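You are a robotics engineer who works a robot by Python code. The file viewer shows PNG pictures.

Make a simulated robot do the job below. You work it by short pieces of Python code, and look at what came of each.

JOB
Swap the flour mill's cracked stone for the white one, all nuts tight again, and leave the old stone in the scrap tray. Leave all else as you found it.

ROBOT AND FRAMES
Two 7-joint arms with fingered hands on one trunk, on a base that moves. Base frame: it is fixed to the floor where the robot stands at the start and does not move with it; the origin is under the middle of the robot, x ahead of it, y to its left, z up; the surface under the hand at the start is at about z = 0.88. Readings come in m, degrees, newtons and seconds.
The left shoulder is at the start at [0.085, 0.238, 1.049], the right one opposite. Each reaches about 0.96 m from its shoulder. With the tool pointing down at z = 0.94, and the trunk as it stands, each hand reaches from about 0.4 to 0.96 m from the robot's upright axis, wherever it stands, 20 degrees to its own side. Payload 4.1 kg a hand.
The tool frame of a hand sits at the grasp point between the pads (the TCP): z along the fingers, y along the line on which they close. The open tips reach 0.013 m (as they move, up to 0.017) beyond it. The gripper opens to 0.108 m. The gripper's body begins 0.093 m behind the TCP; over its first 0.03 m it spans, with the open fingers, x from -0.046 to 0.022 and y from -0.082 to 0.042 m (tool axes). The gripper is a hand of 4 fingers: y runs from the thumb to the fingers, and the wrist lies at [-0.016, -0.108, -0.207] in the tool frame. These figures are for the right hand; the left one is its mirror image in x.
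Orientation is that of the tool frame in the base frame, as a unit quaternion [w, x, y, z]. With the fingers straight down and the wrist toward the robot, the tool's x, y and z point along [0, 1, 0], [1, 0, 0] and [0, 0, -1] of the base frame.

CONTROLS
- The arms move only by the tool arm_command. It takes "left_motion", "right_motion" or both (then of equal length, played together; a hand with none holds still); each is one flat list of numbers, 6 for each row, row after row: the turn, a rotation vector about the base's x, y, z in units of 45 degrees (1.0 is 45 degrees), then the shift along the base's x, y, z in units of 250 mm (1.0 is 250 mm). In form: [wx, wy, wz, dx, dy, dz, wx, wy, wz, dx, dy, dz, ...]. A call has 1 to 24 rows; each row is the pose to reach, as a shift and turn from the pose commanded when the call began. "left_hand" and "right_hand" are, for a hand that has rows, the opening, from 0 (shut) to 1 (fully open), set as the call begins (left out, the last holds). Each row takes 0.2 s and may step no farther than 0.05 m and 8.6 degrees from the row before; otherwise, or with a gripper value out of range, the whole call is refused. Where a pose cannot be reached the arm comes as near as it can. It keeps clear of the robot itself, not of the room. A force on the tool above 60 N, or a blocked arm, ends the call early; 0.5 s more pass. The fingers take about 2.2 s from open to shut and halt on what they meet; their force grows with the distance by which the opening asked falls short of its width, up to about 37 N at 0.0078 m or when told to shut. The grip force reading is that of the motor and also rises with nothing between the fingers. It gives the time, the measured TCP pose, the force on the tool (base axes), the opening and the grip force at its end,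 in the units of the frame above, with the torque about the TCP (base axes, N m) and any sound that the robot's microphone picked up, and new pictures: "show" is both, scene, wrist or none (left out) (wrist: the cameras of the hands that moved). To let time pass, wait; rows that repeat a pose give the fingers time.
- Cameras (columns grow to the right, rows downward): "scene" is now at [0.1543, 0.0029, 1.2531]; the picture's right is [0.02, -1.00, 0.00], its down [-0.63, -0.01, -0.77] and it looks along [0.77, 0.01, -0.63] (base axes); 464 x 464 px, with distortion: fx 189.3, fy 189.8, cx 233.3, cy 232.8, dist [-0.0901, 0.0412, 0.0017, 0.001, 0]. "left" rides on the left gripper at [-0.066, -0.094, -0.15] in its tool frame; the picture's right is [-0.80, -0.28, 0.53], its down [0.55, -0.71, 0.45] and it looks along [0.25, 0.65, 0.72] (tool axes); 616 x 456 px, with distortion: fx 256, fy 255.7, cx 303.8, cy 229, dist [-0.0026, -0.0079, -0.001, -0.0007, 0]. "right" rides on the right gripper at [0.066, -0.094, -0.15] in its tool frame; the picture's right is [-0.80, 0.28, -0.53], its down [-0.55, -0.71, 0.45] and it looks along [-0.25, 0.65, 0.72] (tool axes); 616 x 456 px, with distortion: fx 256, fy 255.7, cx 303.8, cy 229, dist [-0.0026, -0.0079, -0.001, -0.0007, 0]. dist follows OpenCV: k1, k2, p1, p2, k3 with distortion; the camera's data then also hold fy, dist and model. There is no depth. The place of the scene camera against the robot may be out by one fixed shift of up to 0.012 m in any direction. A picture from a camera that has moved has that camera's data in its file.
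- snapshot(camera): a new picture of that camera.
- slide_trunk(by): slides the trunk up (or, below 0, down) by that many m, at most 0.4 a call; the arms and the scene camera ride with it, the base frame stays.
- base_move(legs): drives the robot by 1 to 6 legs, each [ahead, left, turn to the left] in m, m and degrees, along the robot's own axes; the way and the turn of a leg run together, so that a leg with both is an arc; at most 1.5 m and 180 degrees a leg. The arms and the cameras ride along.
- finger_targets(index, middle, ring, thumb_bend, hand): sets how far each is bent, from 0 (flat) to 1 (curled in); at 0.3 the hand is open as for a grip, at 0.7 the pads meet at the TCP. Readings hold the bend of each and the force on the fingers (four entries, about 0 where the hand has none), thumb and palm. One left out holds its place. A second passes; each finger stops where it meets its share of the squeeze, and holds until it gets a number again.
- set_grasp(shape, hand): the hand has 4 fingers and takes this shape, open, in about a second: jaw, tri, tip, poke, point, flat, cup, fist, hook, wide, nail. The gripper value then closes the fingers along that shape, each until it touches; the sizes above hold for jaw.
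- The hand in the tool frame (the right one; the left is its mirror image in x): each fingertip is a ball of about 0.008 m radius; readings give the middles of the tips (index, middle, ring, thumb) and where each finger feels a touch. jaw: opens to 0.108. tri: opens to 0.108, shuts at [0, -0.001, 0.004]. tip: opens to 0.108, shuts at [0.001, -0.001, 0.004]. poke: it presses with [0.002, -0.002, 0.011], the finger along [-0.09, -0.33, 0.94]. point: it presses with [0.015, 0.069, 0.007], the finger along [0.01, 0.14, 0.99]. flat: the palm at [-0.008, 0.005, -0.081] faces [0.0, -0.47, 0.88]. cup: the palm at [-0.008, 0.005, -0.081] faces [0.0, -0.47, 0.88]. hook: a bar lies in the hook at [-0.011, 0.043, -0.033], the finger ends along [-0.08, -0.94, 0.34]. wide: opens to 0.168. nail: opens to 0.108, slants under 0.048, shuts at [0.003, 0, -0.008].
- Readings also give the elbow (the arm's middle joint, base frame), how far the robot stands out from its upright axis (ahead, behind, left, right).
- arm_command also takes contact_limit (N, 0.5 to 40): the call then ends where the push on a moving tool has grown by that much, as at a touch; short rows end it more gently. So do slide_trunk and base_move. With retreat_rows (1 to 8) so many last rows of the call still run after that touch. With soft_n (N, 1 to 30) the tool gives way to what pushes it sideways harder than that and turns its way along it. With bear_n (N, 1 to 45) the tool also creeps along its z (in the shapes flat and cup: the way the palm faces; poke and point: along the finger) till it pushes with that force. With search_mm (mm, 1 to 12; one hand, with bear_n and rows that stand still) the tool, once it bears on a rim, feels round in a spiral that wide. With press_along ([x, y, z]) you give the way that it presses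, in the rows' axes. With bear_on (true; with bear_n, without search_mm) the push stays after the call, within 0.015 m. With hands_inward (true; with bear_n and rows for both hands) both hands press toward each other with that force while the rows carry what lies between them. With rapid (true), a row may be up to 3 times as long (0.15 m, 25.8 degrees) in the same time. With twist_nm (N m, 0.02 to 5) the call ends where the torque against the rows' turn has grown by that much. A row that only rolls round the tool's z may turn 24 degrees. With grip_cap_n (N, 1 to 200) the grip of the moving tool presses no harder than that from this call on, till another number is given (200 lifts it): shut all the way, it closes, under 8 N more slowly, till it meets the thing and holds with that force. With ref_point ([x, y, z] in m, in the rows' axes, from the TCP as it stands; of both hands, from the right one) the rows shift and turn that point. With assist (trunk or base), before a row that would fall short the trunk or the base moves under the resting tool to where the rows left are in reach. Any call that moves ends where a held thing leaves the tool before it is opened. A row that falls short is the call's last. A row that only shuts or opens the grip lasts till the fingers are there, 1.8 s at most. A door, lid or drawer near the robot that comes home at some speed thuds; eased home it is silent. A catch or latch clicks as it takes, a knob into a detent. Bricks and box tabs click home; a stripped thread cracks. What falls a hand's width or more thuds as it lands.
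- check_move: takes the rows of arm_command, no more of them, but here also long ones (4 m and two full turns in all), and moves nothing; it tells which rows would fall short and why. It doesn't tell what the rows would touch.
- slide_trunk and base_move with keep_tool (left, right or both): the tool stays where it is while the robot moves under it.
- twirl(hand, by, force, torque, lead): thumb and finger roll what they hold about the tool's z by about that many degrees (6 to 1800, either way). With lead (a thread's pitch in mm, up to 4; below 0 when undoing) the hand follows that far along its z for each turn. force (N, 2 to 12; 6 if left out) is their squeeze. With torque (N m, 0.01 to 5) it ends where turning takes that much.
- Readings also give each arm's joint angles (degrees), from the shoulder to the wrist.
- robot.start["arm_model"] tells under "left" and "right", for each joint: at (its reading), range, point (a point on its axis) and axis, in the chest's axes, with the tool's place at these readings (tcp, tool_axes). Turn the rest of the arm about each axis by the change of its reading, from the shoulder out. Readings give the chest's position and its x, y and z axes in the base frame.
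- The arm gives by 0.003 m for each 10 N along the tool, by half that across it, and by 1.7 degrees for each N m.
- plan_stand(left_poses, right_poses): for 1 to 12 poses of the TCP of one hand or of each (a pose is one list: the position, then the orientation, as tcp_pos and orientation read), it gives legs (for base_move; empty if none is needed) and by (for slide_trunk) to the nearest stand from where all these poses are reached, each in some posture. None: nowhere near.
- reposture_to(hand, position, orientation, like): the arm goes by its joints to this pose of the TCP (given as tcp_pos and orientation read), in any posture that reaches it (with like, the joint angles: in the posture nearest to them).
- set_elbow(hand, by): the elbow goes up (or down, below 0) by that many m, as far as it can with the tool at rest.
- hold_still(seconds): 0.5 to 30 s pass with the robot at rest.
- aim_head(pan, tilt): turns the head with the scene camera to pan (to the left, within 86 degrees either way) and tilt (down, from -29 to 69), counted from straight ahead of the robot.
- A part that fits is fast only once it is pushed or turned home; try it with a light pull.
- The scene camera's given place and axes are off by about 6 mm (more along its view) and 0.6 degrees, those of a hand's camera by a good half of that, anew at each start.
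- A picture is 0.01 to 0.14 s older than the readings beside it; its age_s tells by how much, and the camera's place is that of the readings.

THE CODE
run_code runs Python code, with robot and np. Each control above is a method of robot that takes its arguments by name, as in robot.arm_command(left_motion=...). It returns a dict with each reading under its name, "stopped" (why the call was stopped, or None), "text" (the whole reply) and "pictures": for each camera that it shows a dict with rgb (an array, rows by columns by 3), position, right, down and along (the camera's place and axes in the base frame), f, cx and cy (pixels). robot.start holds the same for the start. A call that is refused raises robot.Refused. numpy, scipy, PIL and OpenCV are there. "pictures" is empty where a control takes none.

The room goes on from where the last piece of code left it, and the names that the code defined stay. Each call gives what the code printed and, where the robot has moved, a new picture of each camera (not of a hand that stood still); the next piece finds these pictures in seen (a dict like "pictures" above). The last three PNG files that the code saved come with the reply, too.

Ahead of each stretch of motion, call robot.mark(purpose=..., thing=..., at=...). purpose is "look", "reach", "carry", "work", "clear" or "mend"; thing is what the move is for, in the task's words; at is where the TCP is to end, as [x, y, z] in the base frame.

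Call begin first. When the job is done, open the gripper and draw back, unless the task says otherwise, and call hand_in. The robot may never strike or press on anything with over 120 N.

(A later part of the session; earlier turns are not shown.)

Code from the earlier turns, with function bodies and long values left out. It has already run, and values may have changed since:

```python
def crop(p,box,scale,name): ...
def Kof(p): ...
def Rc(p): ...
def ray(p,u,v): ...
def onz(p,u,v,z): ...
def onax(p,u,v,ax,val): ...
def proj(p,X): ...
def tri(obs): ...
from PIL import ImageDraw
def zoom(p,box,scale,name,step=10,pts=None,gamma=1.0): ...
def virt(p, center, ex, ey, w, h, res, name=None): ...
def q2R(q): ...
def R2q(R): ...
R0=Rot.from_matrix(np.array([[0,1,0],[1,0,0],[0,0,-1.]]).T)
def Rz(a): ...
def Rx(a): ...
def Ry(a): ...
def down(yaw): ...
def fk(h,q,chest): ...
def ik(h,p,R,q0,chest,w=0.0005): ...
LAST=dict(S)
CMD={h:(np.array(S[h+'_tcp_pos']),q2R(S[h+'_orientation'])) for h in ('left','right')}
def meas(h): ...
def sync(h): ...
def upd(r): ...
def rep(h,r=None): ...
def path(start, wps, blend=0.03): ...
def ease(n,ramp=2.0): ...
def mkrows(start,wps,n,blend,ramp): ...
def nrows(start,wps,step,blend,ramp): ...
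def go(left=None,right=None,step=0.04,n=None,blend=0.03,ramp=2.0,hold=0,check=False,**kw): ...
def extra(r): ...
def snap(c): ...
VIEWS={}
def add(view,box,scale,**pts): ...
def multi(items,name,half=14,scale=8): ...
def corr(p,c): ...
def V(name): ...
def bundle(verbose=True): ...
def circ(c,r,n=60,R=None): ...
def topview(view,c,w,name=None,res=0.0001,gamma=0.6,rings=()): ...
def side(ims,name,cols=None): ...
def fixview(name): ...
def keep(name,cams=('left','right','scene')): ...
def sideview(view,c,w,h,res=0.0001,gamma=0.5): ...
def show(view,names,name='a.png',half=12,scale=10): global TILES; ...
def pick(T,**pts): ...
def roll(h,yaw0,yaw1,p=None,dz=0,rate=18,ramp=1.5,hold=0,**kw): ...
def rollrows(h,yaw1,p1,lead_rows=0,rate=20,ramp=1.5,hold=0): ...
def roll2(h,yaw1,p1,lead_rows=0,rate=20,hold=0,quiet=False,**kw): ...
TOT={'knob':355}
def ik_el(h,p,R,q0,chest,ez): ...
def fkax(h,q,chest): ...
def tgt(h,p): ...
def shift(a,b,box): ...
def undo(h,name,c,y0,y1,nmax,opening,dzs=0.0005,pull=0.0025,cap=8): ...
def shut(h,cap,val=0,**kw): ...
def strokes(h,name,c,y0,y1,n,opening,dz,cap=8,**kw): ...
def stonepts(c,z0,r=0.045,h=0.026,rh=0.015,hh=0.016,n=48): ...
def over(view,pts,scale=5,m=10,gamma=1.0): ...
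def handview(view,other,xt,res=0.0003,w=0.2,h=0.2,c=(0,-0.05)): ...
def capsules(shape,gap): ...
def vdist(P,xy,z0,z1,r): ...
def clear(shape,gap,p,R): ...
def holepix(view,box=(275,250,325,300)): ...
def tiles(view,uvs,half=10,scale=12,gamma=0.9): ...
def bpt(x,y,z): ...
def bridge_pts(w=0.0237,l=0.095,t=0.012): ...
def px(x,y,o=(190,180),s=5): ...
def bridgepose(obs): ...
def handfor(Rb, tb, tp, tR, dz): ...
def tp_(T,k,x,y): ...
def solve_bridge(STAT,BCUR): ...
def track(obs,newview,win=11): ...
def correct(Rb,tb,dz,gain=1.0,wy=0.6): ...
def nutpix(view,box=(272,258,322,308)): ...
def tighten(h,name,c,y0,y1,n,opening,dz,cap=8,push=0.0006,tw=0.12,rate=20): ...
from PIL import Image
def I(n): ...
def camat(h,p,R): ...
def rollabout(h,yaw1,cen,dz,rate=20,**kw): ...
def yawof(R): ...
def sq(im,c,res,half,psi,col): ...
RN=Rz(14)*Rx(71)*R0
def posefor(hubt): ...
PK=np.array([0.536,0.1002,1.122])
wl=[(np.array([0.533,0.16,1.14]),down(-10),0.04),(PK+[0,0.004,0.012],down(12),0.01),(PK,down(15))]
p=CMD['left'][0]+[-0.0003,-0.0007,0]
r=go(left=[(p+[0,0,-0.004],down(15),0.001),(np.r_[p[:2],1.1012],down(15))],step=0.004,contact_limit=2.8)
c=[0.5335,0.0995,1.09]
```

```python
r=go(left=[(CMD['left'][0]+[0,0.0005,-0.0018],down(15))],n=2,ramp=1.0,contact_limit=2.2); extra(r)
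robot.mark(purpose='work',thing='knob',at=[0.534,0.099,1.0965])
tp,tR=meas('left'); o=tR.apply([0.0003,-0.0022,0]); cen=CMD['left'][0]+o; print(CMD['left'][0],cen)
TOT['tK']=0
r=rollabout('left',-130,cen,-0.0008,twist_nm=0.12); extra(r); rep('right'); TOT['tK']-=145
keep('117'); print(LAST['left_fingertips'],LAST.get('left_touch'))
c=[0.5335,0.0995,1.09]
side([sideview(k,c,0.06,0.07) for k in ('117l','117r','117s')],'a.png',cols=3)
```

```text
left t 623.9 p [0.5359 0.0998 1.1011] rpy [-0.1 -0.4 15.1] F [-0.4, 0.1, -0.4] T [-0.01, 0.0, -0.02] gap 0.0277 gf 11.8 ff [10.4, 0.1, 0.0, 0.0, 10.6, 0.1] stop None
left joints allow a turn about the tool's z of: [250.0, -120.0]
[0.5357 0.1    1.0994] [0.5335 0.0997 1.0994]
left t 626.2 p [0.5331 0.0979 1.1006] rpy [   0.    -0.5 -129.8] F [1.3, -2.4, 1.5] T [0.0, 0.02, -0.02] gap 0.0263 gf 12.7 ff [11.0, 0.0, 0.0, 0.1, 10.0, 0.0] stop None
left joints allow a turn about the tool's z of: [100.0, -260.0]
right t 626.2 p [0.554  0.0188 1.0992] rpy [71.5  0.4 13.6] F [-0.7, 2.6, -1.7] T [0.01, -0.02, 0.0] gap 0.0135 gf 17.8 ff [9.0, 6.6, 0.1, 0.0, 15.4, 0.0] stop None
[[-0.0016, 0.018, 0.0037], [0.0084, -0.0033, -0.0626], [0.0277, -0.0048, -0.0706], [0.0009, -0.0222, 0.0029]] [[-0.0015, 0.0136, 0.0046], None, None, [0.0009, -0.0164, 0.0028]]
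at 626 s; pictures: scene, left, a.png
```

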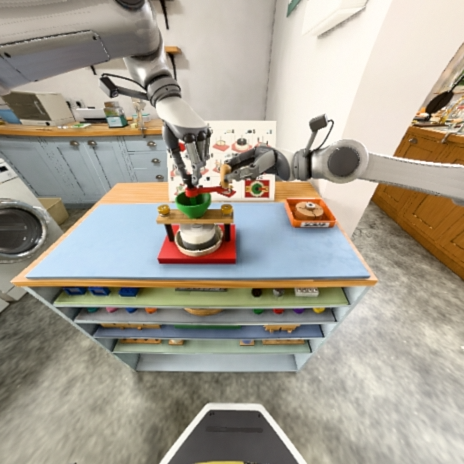

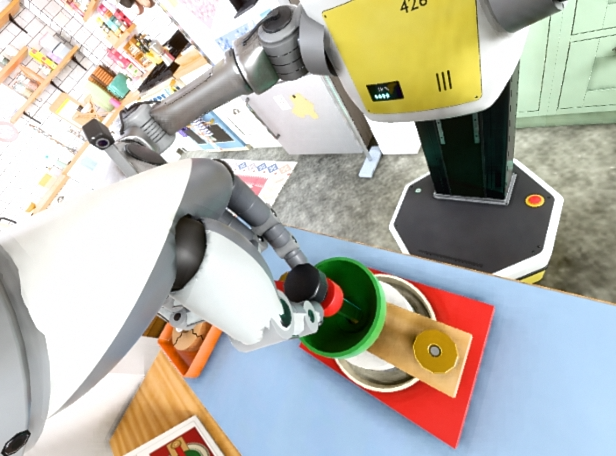

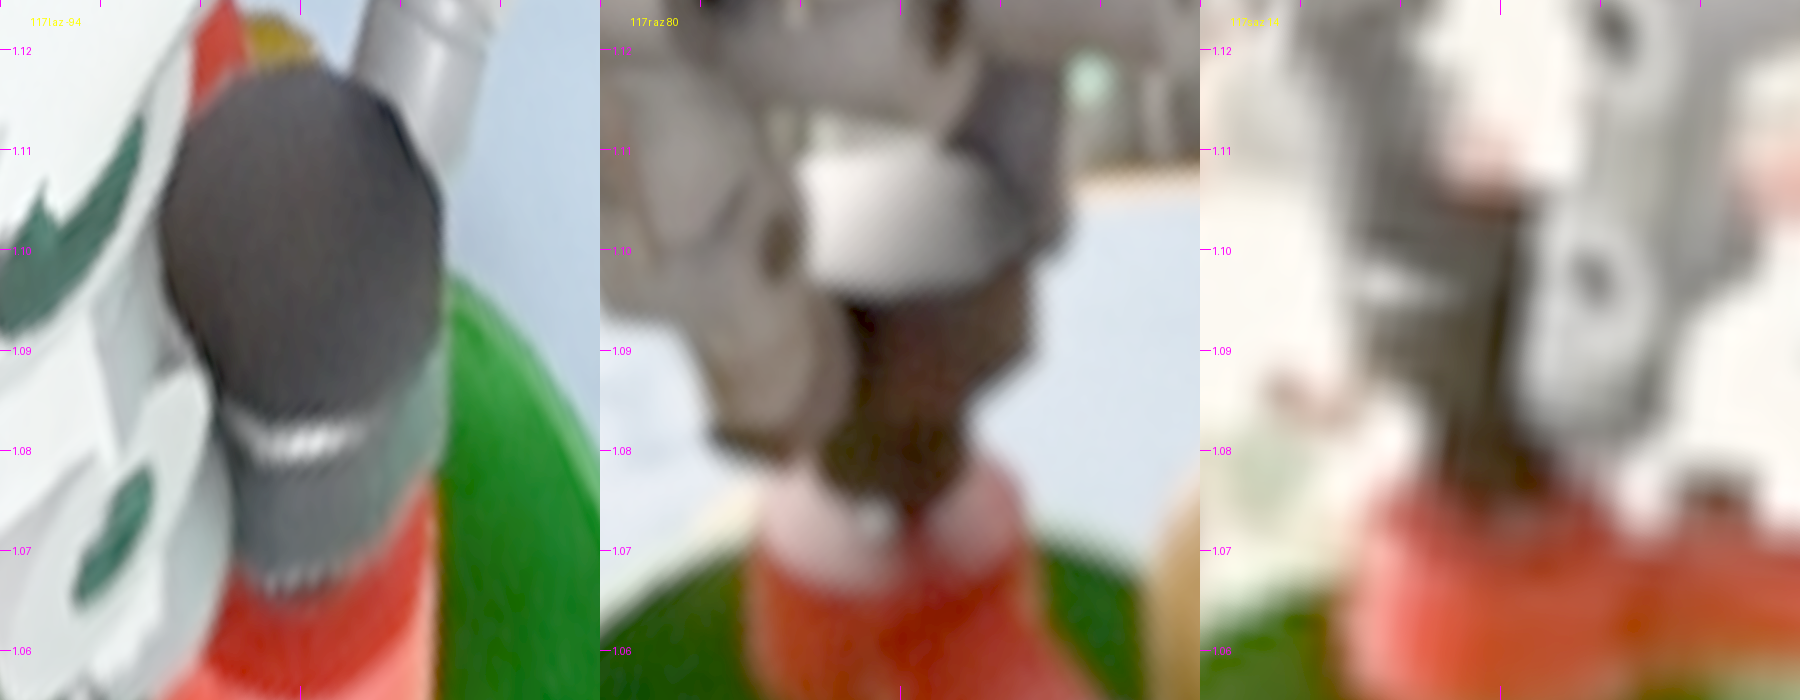

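```python
print(CMD['left'][0])
cK=np.array([0.5333,0.0987,1.0984])
cK=tighten('left','tK',cK,15,-130,3,0.37,0.0006,cap=8,push=0.0003,tw=0.12); rep('right')
keep('118'); print(LAST['left_fingertips'],LAST.get('left_touch'))
c=[0.5335,0.0995,1.09]
side([sideview(k,c,0.06,0.07) for k in ('118l','118r','118s')],'a.png',cols=3)
```

```text
[0.5319 0.0982 1.0986]
left t 630.7 p [0.5321 0.0987 1.0987] rpy [-0.1 -0.2 15.3] F [0.3, 1.2, -0.7] T [0.02, 0.0, 0.04] gap 0.0259 gf 8.4 ff [6.8, 0.1, 0.0, 0.0, 5.8, 0.0] stop None
   tips [[-0.0002, 0.0193, 0.0039], [0.0092, -0.0029, -0.0535], [0.0277, -0.0081, -0.0621], [0.0009, -0.022, 0.0026]]
left t 633.0 p [0.535  0.0998 1.0986] rpy [   0.2   -0.2 -129.4] F [-0.1, -1.2, 2.0] T [-0.06, 0.01, 0.0] gap 0.0238 gf 7.5 ff [8.1, 0.0, 0.0, 0.1, 7.5, 0.1] stop None
left t 637.6 p [0.5336 0.0981 1.0996] rpy [-0.1 -0.1 15.2] F [-0.5, 0.7, -0.4] T [-0.02, 0.01, 0.04] gap 0.0279 gf 7.6 ff [5.3, 0.0, 0.0, 0.0, 5.2, 0.0] stop None
   tips [[0.0008, 0.0213, 0.0035], [0.0102, -0.0043, -0.0528], [0.0268, -0.008, -0.0619], [0.0008, -0.0207, 0.0025]]
left t 639.9 p [0.5331 0.0987 1.0982] rpy [  -0.2   -0.2 -129.9] F [1.7, 0.9, 2.5] T [0.02, -0.02, 0.04] gap 0.0276 gf 8.4 ff [6.6, 0.0, 0.1, 0.1, 7.8, 0.0] stop None
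left t 644.8 p [0.5333 0.0983 1.0983] rpy [-0.  -0.3 15.3] F [-0.4, -0.1, 0.4] T [0.02, 0.01, 0.0] gap 0.0276 gf 7.9 ff [6.2, 0.1, 0.0, 0.0, 6.6, 0.1] stop None
   tips [[-0.0005, 0.022, 0.0038], [0.0089, -0.0036, -0.0558], [0.0274, -0.0081, -0.0647], [0.0014, -0.0212, 0.0034]]
left t 647.2 p [0.5325 0.0983 1.098 ] rpy [  -0.1   -0.1 -129.5] F [-0.6, 1.5, 2.3] T [0.01, -0.02, 0.01] gap 0.0275 gf 7.9 ff [6.2, 0.0, 0.0, 0.0, 7.4, 0.1] stop None
total -579
right t 647.2 p [0.5548 0.0191 1.0994] rpy [71.3  0.4 13.6] F [-0.4, -1.8, -1.1] T [-0.07, 0.0, 0.0] gap 0.0143 gf 16.5 ff [9.5, 6.0, 0.0, 0.1, 15.7, 0.0] stop None
[[-0.0005, 0.022, 0.0038], [0.009, -0.0016, -0.0641], [0.0274, -0.0048, -0.0705], [0.0014, -0.0212, 0.0034]] [[-0.0003, 0.0162, 0.0046], None, None, [0.0012, -0.0143, 0.0037]]
at 647 s; pictures: scene, a.png
```

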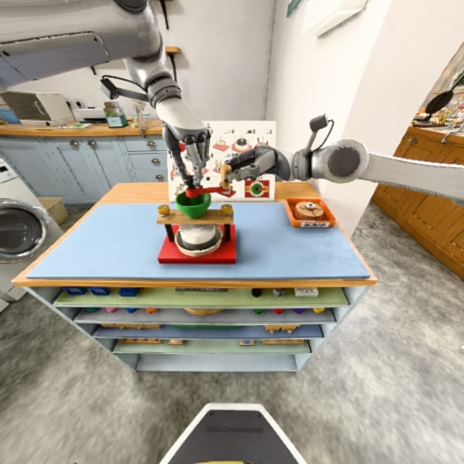

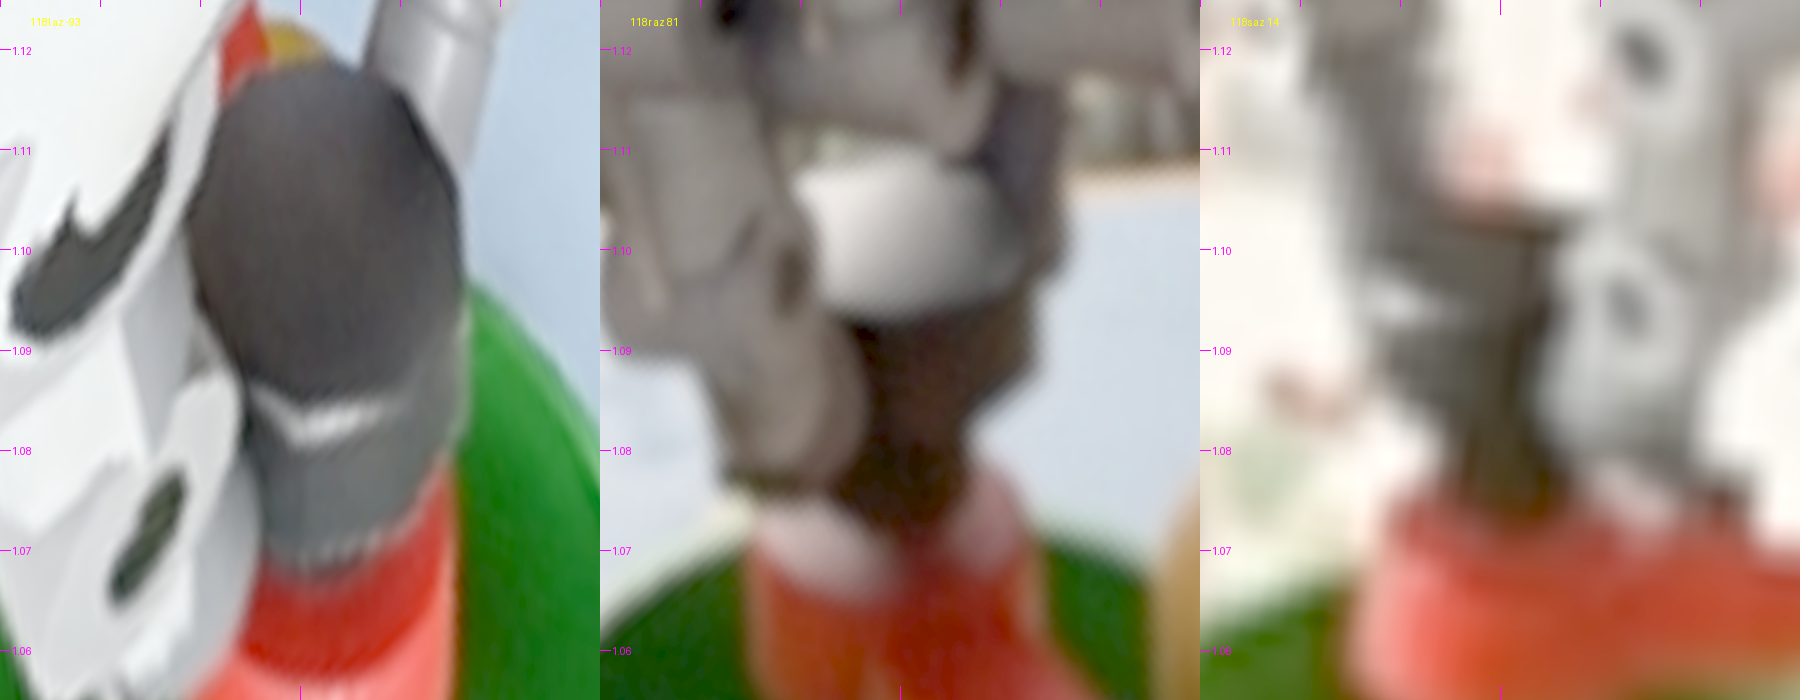

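```python
cK=tighten('left','tK',cK+[0,0.0002,0.0002],15,-130,2,0.37,0.0006,cap=8,push=0.0,tw=0.12); rep('right')
keep('119'); print(LAST['left_fingertips'],LAST.get('left_touch'))
c=[0.5335,0.0995,1.09]
side([sideview(k,c,0.06,0.07) for k in ('119r','8r','119s')],'a.png',cols=3)
```

```text
left t 652.0 p [0.5329 0.0985 1.0979] rpy [-0.2 -0.1 15.3] F [0.5, 0.7, 1.0] T [0.01, 0.01, -0.01] gap 0.0284 gf 7.7 ff [7.2, 0.1, 0.0, 0.0, 6.9, 0.0] stop None
   tips [[-0.0013, 0.0215, 0.0043], [0.0087, -0.0037, -0.0567], [0.027, -0.008, -0.066], [0.0006, -0.0215, 0.0028]]
left t 654.3 p [0.5341 0.099  1.098 ] rpy [  -0.1   -0.4 -129.5] F [0.3, -0.6, 1.2] T [0.0, 0.0, 0.01] gap 0.0298 gf 8.0 ff [7.1, 0.0, 0.1, 0.0, 7.1, 0.0] stop None
left t 659.1 p [0.5338 0.099  1.0977] rpy [-0.2 -0.5 15.1] F [0.4, 0.2, -0.5] T [0.0, 0.0, -0.01] gap 0.0281 gf 8.2 ff [7.0, 0.0, 0.1, 0.0, 6.9, 0.1] stop None
   tips [[-0.0002, 0.0202, 0.0033], [0.0089, -0.0034, -0.0564], [0.0273, -0.0085, -0.0655], [0.0013, -0.0215, 0.0028]]
left t 661.4 p [0.5337 0.0997 1.0972] rpy [   0.    -0.4 -129.5] F [-0.1, -1.4, 1.4] T [0.0, -0.05, 0.02] gap 0.0283 gf 3.8 ff [5.8, 0.1, 0.0, 0.0, 5.5, 0.1] stop None
total -869
right t 661.4 p [0.5549 0.0193 1.0992] rpy [71.5  0.4 13.6] F [0.2, 1.4, -1.8] T [0.01, 0.0, 0.01] gap 0.0143 gf 16.6 ff [9.5, 5.9, 0.0, 0.1, 15.1, 0.0] stop None
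[[-0.0004, 0.0209, 0.0033], [0.0097, -0.0032, -0.0624], [0.0279, -0.0047, -0.0698], [0.0013, -0.0215, 0.0028]] [[-0.0002, 0.0143, 0.0036], None, None, [-0.0001, -0.0155, 0.0031]]
at 661 s; pictures: scene, a.png
```

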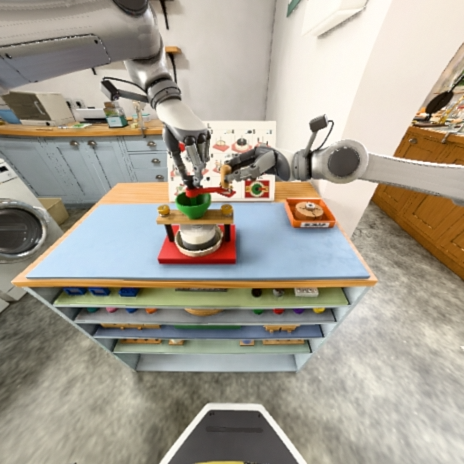

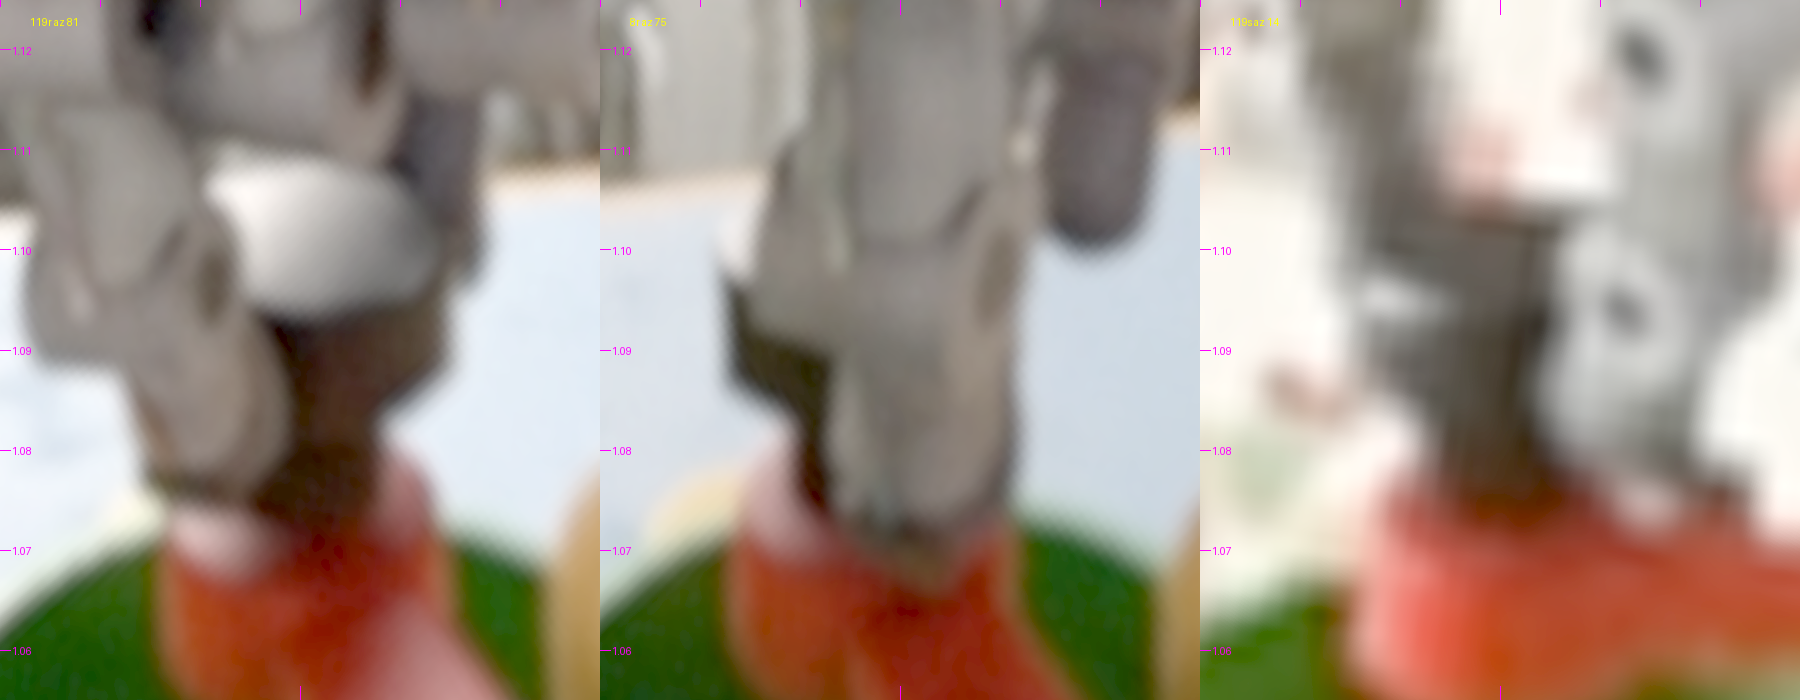

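```python
ims=[]
for k in ('114r','116r','117r','118r','119r','7r'):
    zoom(VIEWS[k],(205,270,285,350),7,'t.png',5,gamma=0.6); im=Image.open('t.png').copy(); ImageDraw.Draw(im).text((30,30),k,fill=(255,255,0)); ims.append(im)
side(ims,'a.png',cols=3)
ims=[]
for k in ('114s','116s','117s','118s','119s','7s'):
    zoom(VIEWS[k],(175,165,245,215),8,'t.png',5,gamma=0.9); im=Image.open('t.png').copy(); ImageDraw.Draw(im).text((30,30),k,fill=(255,255,0)); ims.append(im)
side(ims,'b.png',cols=3)
```

```text
at 661 s; pictures: a.png, t.png, b.png
```

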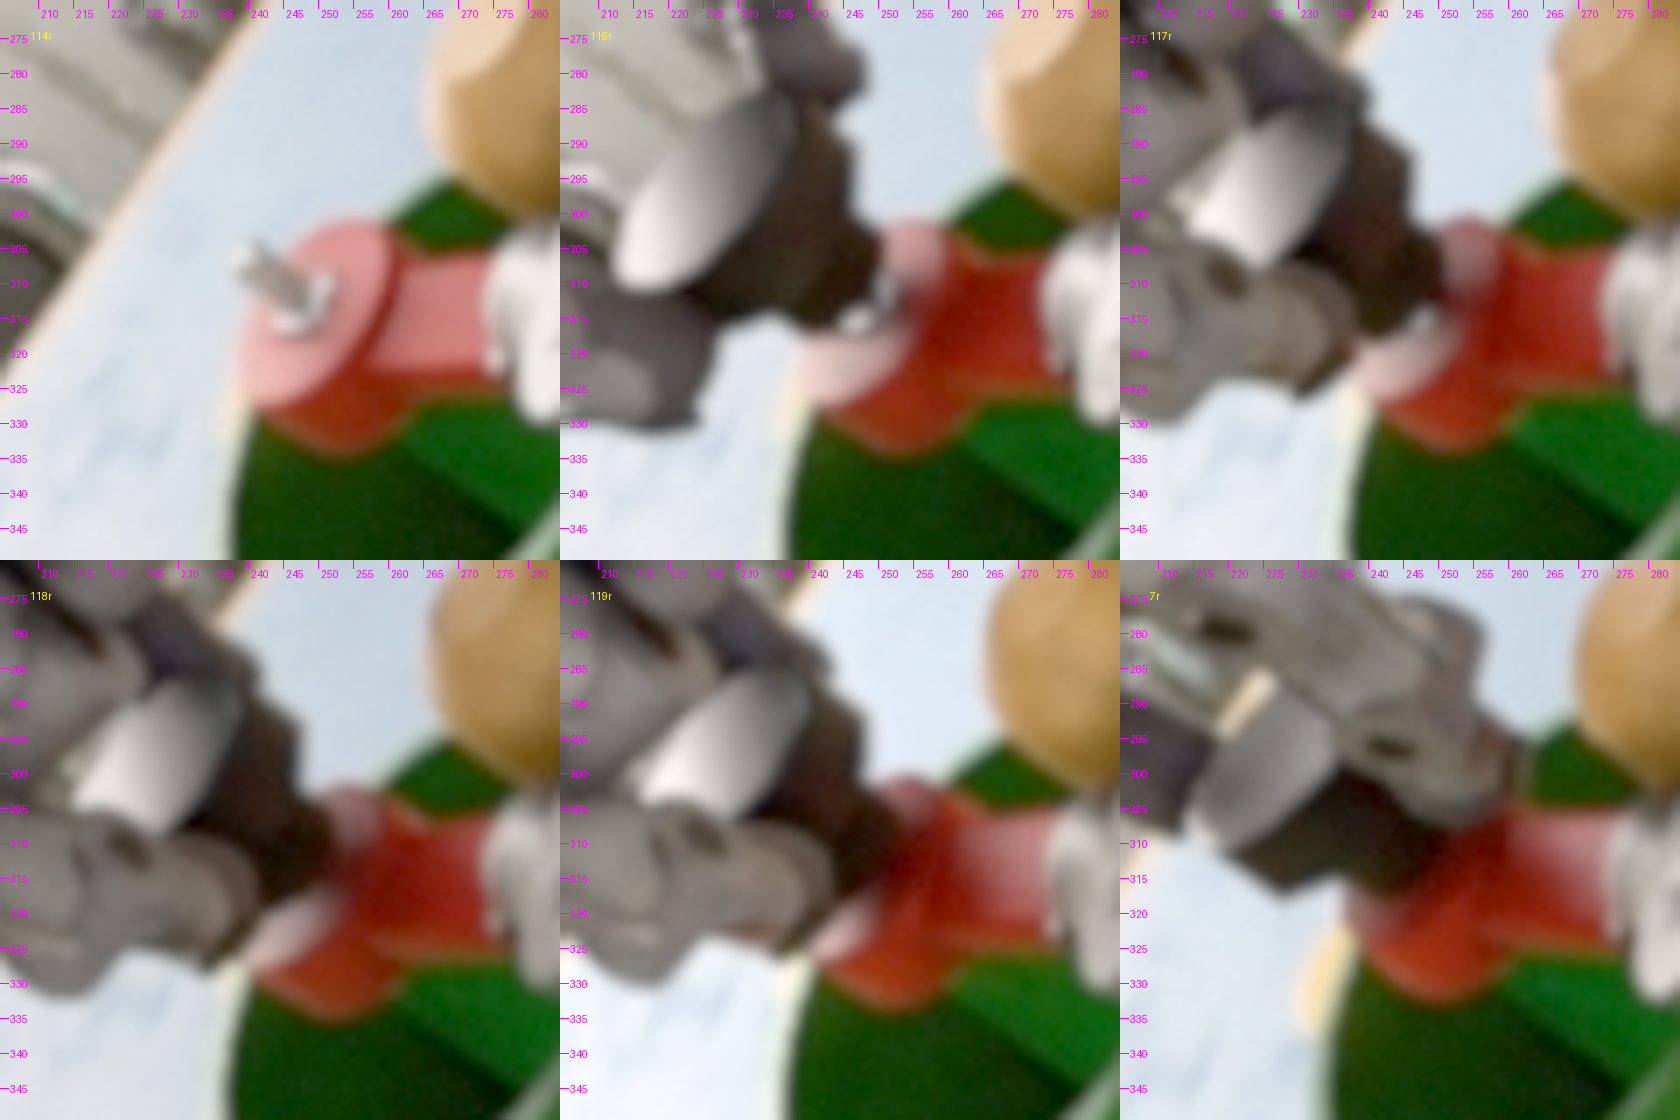

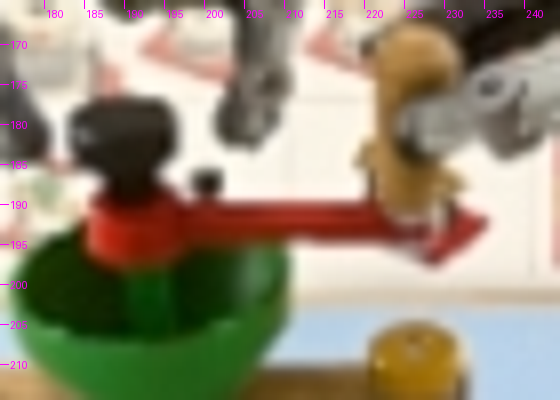

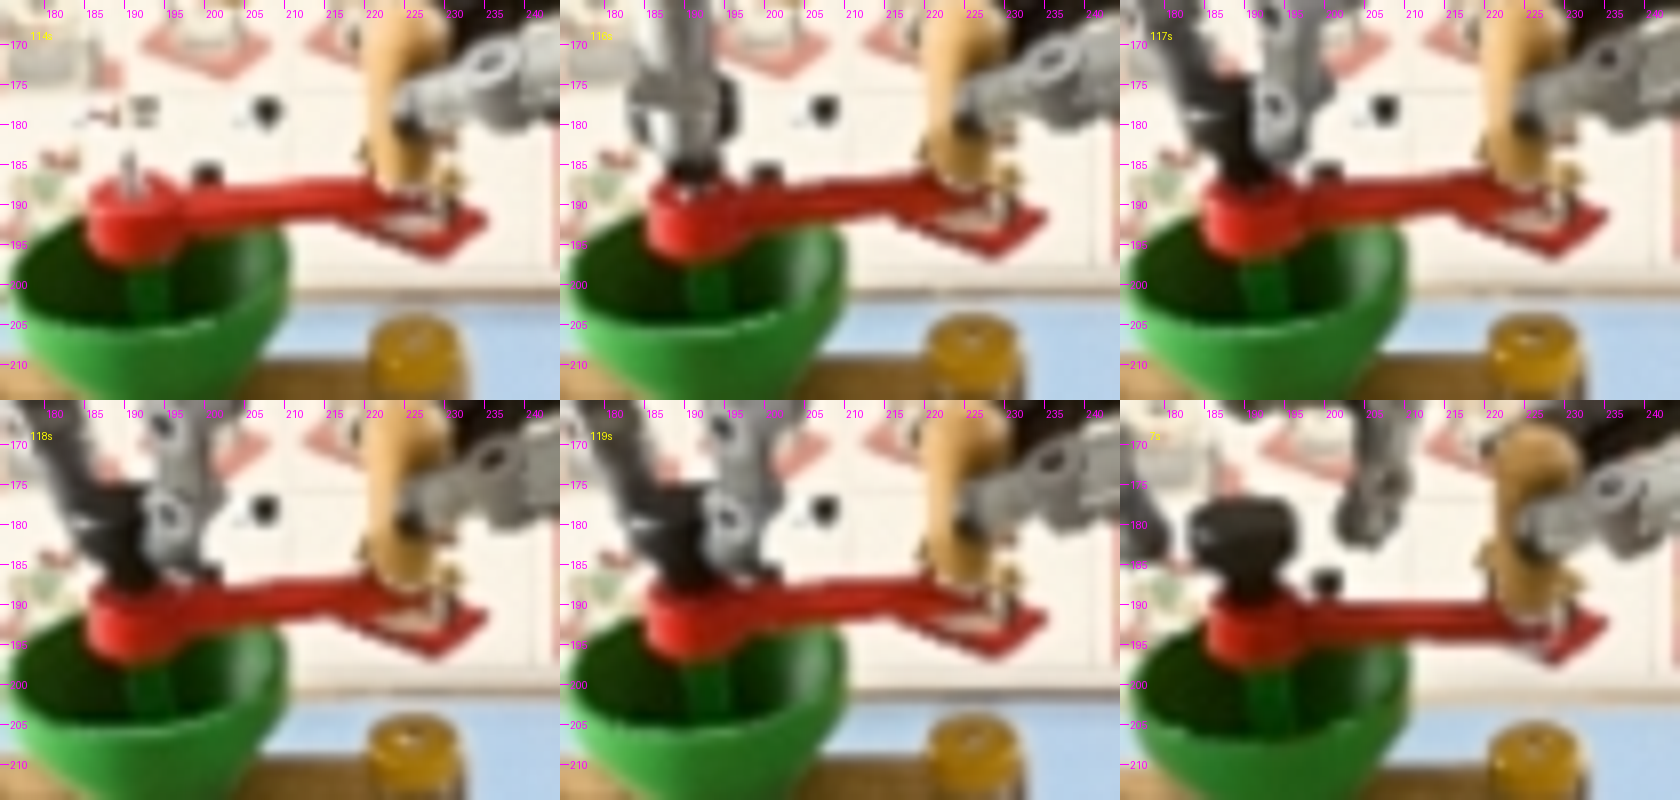

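```python
cK=tighten('left','tK',cK+[0,-0.0003,0],15,-130,2,0.37,0.0005,cap=11,push=0.0,tw=0.11,rate=8); rep('right')
keep('120'); print(LAST['left_fingertips'],LAST.get('left_touch'))
def zk(keys,box,sc,g,f):
    ims=[]
    for k in keys:
        zoom(VIEWS[k],box,sc,'t.png',5,gamma=g); im=Image.open('t.png').copy(); ImageDraw.Draw(im).text((30,30),k,fill=(255,255,0)); ims.append(im)
    side(ims,f,cols=3)
zk(('119r','120r','7r'),(205,270,285,350),7,0.6,'a.png'); zk(('119s','120s','7s'),(175,165,245,215),8,0.9,'b.png')
```

```text
left t 666.0 p [0.5326 0.099  1.0973] rpy [-0.1 -0.2 15.1] F [1.5, 0.3, -0.3] T [0.03, 0.01, 0.04] gap 0.0273 gf 10.8 ff [8.7, 0.1, 0.1, 0.0, 7.7, 0.0] stop None
   tips [[-0.0004, 0.0189, 0.0036], [0.009, -0.004, -0.0542], [0.028, -0.0072, -0.0622], [0.0011, -0.0231, 0.003]]
left t 670.5 p [0.5336 0.098  1.0957] rpy [  -0.3   -0.1 -129.6] F [-0.2, 0.5, -0.1] T [0.0, -0.01, 0.04] gap 0.0267 gf 10.6 ff [10.5, 0.0, 0.0, 0.0, 10.5, 0.0] stop None
left t 675.3 p [0.5338 0.0987 1.0965] rpy [-0.2 -0.6 15.2] F [-0.3, 0.5, 0.3] T [0.02, -0.02, 0.04] gap 0.026 gf 5.1 ff [5.9, 0.1, 0.1, 0.1, 5.5, 0.0] stop None
   tips [[-0.0001, 0.0206, 0.0054], [0.0089, -0.0038, -0.0577], [0.0275, -0.0067, -0.0659], [0.001, -0.0227, 0.0033]]
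left t 679.0 p [0.5332 0.0984 1.0957] rpy [  0.2  -0.5 -89.3] F [1.3, -0.4, -0.3] T [0.02, 0.05, 0.18] gap 0.0267 gf 11.1 ff [10.2, 0.1, 0.0, 0.0, 10.3, 0.0] stop stopped in row 15 (left hand): the torque grew by the amount asked; the commanded pose is now the measured one
left joints allow a turn about the tool's z of: [140.0, -220.0]
stopped in row 15 (left hand): the torque grew by the amount asked; the commanded pose is now the measured one
total -1118
right t 679.0 p [0.5547 0.019  1.0996] rpy [71.4  0.5 13.4] F [-1.2, -0.6, 0.1] T [-0.03, 0.07, -0.04] gap 0.0139 gf 16.9 ff [9.7, 5.9, 0.1, 0.0, 16.3, 0.0] stop stopped in row 15 (left hand): the torque grew by the amount asked; the commanded pose is now the measured one
[[-0.0001, 0.0201, 0.0041], [0.0098, -0.0034, -0.0643], [0.0268, -0.0046, -0.0712], [0.0015, -0.0213, 0.0031]] [[-0.0003, 0.0147, 0.0051], None, None, [0.0009, -0.0162, 0.0019]]
at 679 s; pictures: scene, left, a.png, t.png, b.png
```

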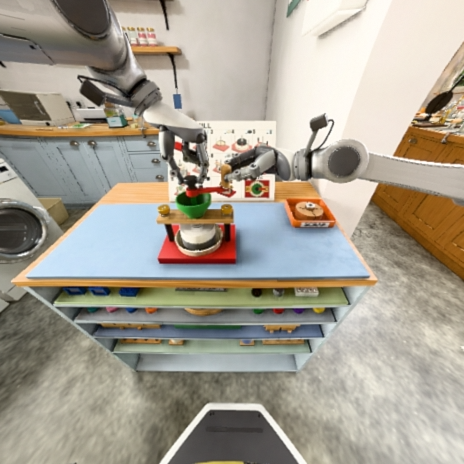

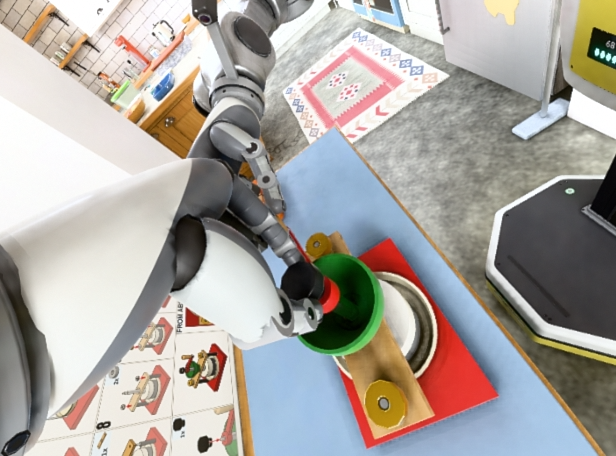

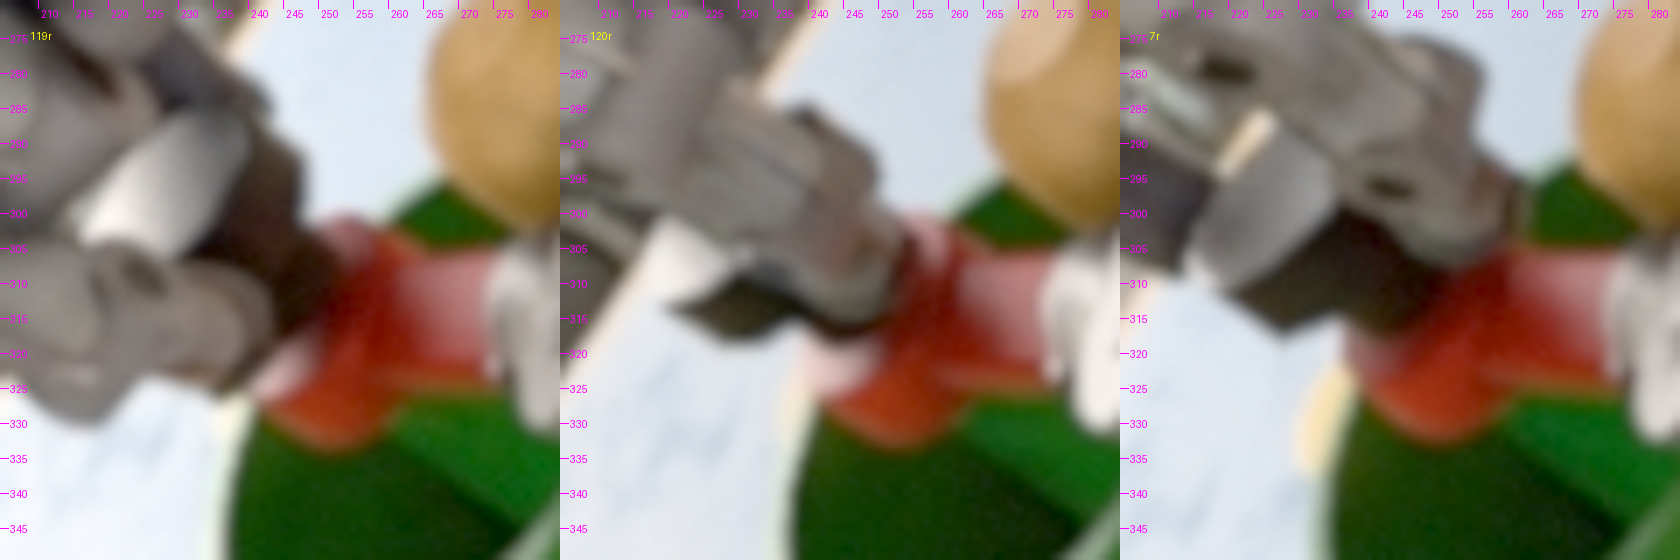

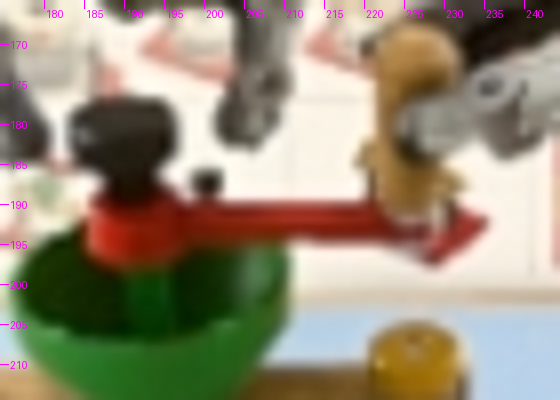

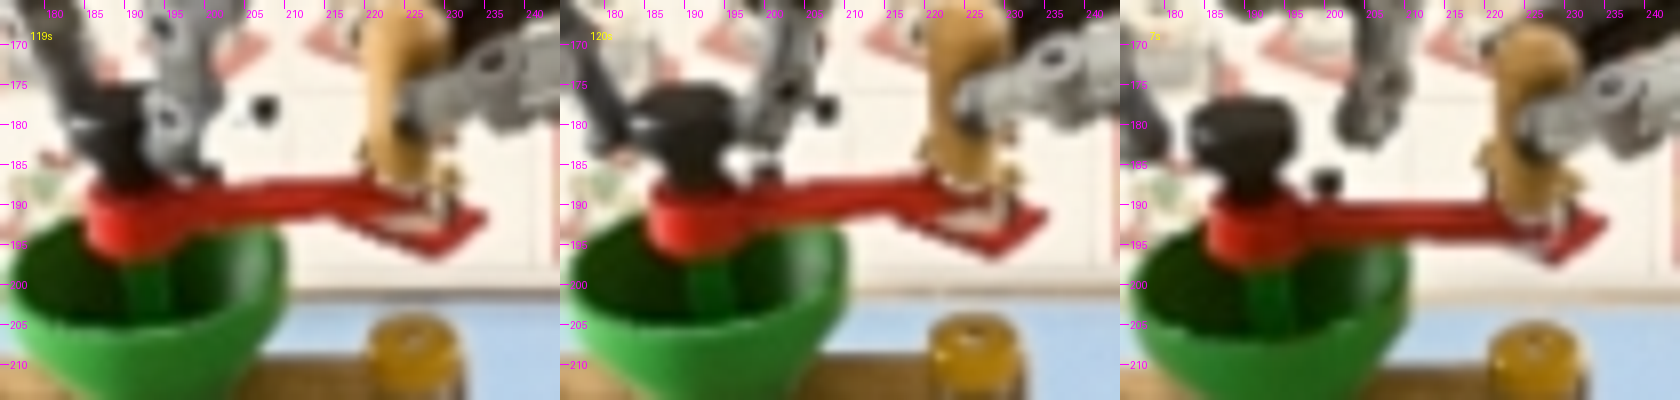

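```python
pl,Rl=CMD['left']; pr,Rr_=CMD['right']
LE=np.array([0.50,0.27,1.15]); RE=np.array([0.52,-0.13,1.14])
wl=[(pl+[0,0,0.04],Rl,0.02),(np.array([0.525,0.17,1.16]),down(-72),0.04),(LE,down(-45))]
wr=[(pr-Rr_.apply([0,0,0.045]),Rr_,0.02),(RE,Rz(8)*Rx(45)*R0)]
r=go(left=wl,right=wr,check=True,step=0.025)
if 'fall short' not in r['text']:
    robot.mark(purpose='clear',thing='knob and crank',at=list(LE))
    r=upd(robot.arm_command(left_motion=[0.]*6,right_motion=[0.]*6,left_hand=0.42,right_hand=0.45)); rep('left'); rep('right')
    r=go(left=wl,right=wr,step=0.025,left_hand=0.6,right_hand=0.6)
    keep('121')
    side([I('121l').resize((924,684)),I('121r').resize((924,684))],'a.png')
    zk(('121s','0s'),(140,160,350,280),4,0.9,'b.png')
```

```text
14 rows: every row is in reach
left fingertips at the last pose, as now bent (base frame): [[0.514, 0.256, 1.146], [0.504, 0.279, 1.214], [0.516, 0.293, 1.221], [0.485, 0.287, 1.147]]
right fingertips at the last pose, as now bent (base frame): [[0.53, -0.12, 1.146], [0.532, -0.134, 1.132], [0.523, -0.201, 1.172], [0.498, -0.132, 1.139]]
left t 680.6 p [0.5333 0.0983 1.096 ] rpy [  0.1  -0.5 -89.3] F [0.1, -0.3, 0.0] T [-0.02, -0.02, -0.03] gap 0.0449 gf 0.0 ff [0.1, 0.0, 0.1, 0.0, 0.0, 0.1] stop None
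right t 680.6 p [0.555  0.0194 1.0994] rpy [71.5  0.2 13.6] F [-0.1, -0.4, -0.2] T [0.01, 0.01, 0.0] gap 0.0479 gf 0.1 ff [0.0, 0.1, 0.0, 0.0, 0.0, 0.1] stop None
left t 683.9 p [0.5005 0.2691 1.15  ] rpy [ -0.4   0.  -45.2] F [-0.9, 0.2, -0.1] T [-0.02, 0.03, 0.0] gap 0.0656 gf 0.1 ff [0.0, 0.0, 0.0, 0.0, 0.0, 0.0] stop None
right t 683.9 p [ 0.5185 -0.1297  1.1426] rpy [45.6  0.3  7.4] F [-0.5, -0.3, 0.0] T [0.02, 0.02, 0.01] gap 0.0643 gf 0.1 ff [0.0, 0.0, 0.0, 0.0, 0.1, 0.1] stop None
at 684 s; pictures: scene, right, left, a.png, t.png
```

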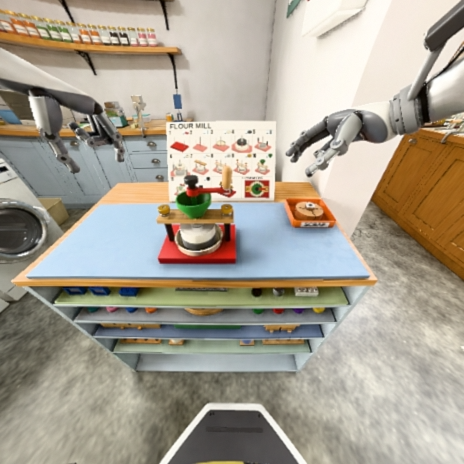

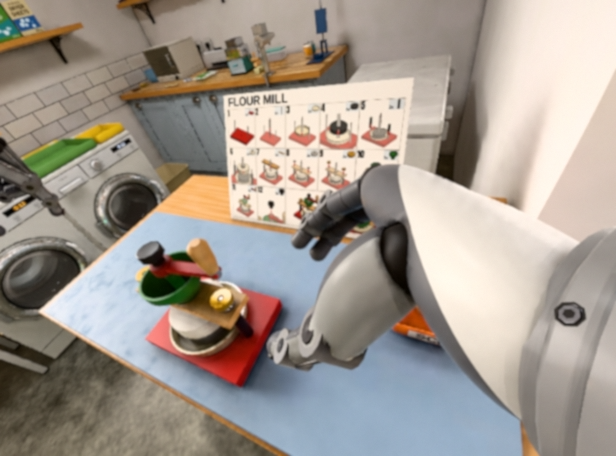

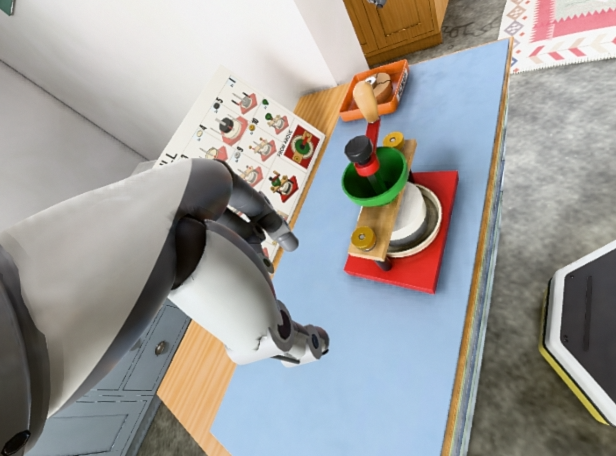

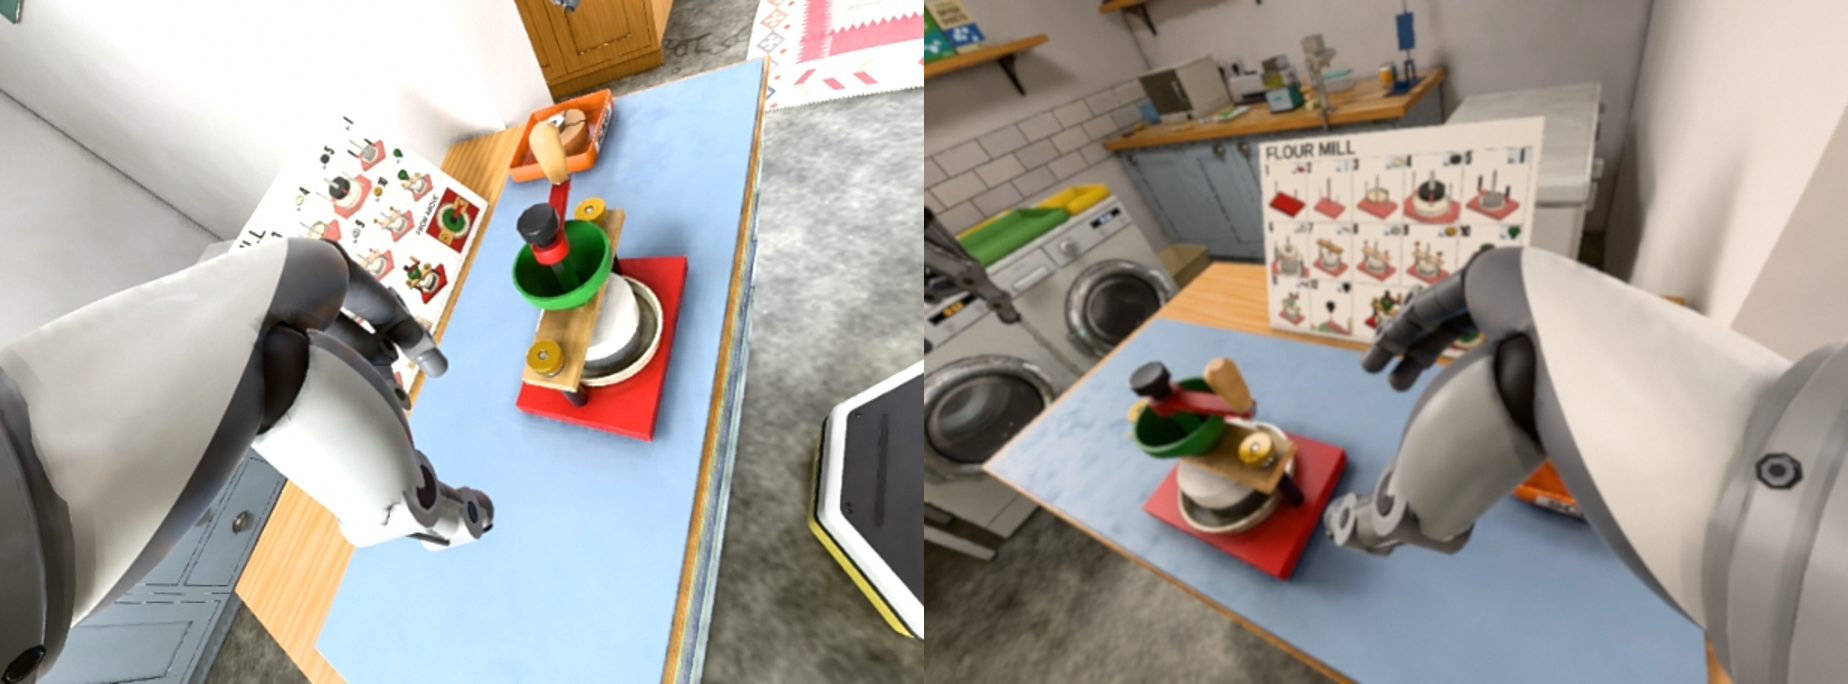

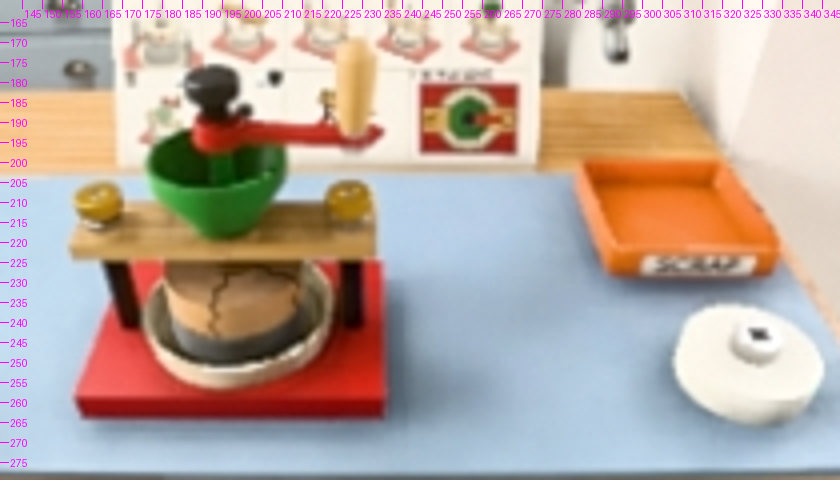

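```python
c=[0.534,0.098,1.02]
side([sideview(k,c,0.24,0.24,res=0.0003,gamma=0.8) for k in ('0s','121s')],'d.png',cols=2)
c=[0.534,0.099,1.06]
side([sideview(k,c,0.12,0.12,res=0.0002,gamma=0.7) for k in ('121l','121r','2l','2r')],'e.png',cols=2)
side([I('0s').resize((800,800)),I('121s').resize((800,800))],'f.png')
```

```text
at 684 s; pictures: d.png, e.png, f.png
```

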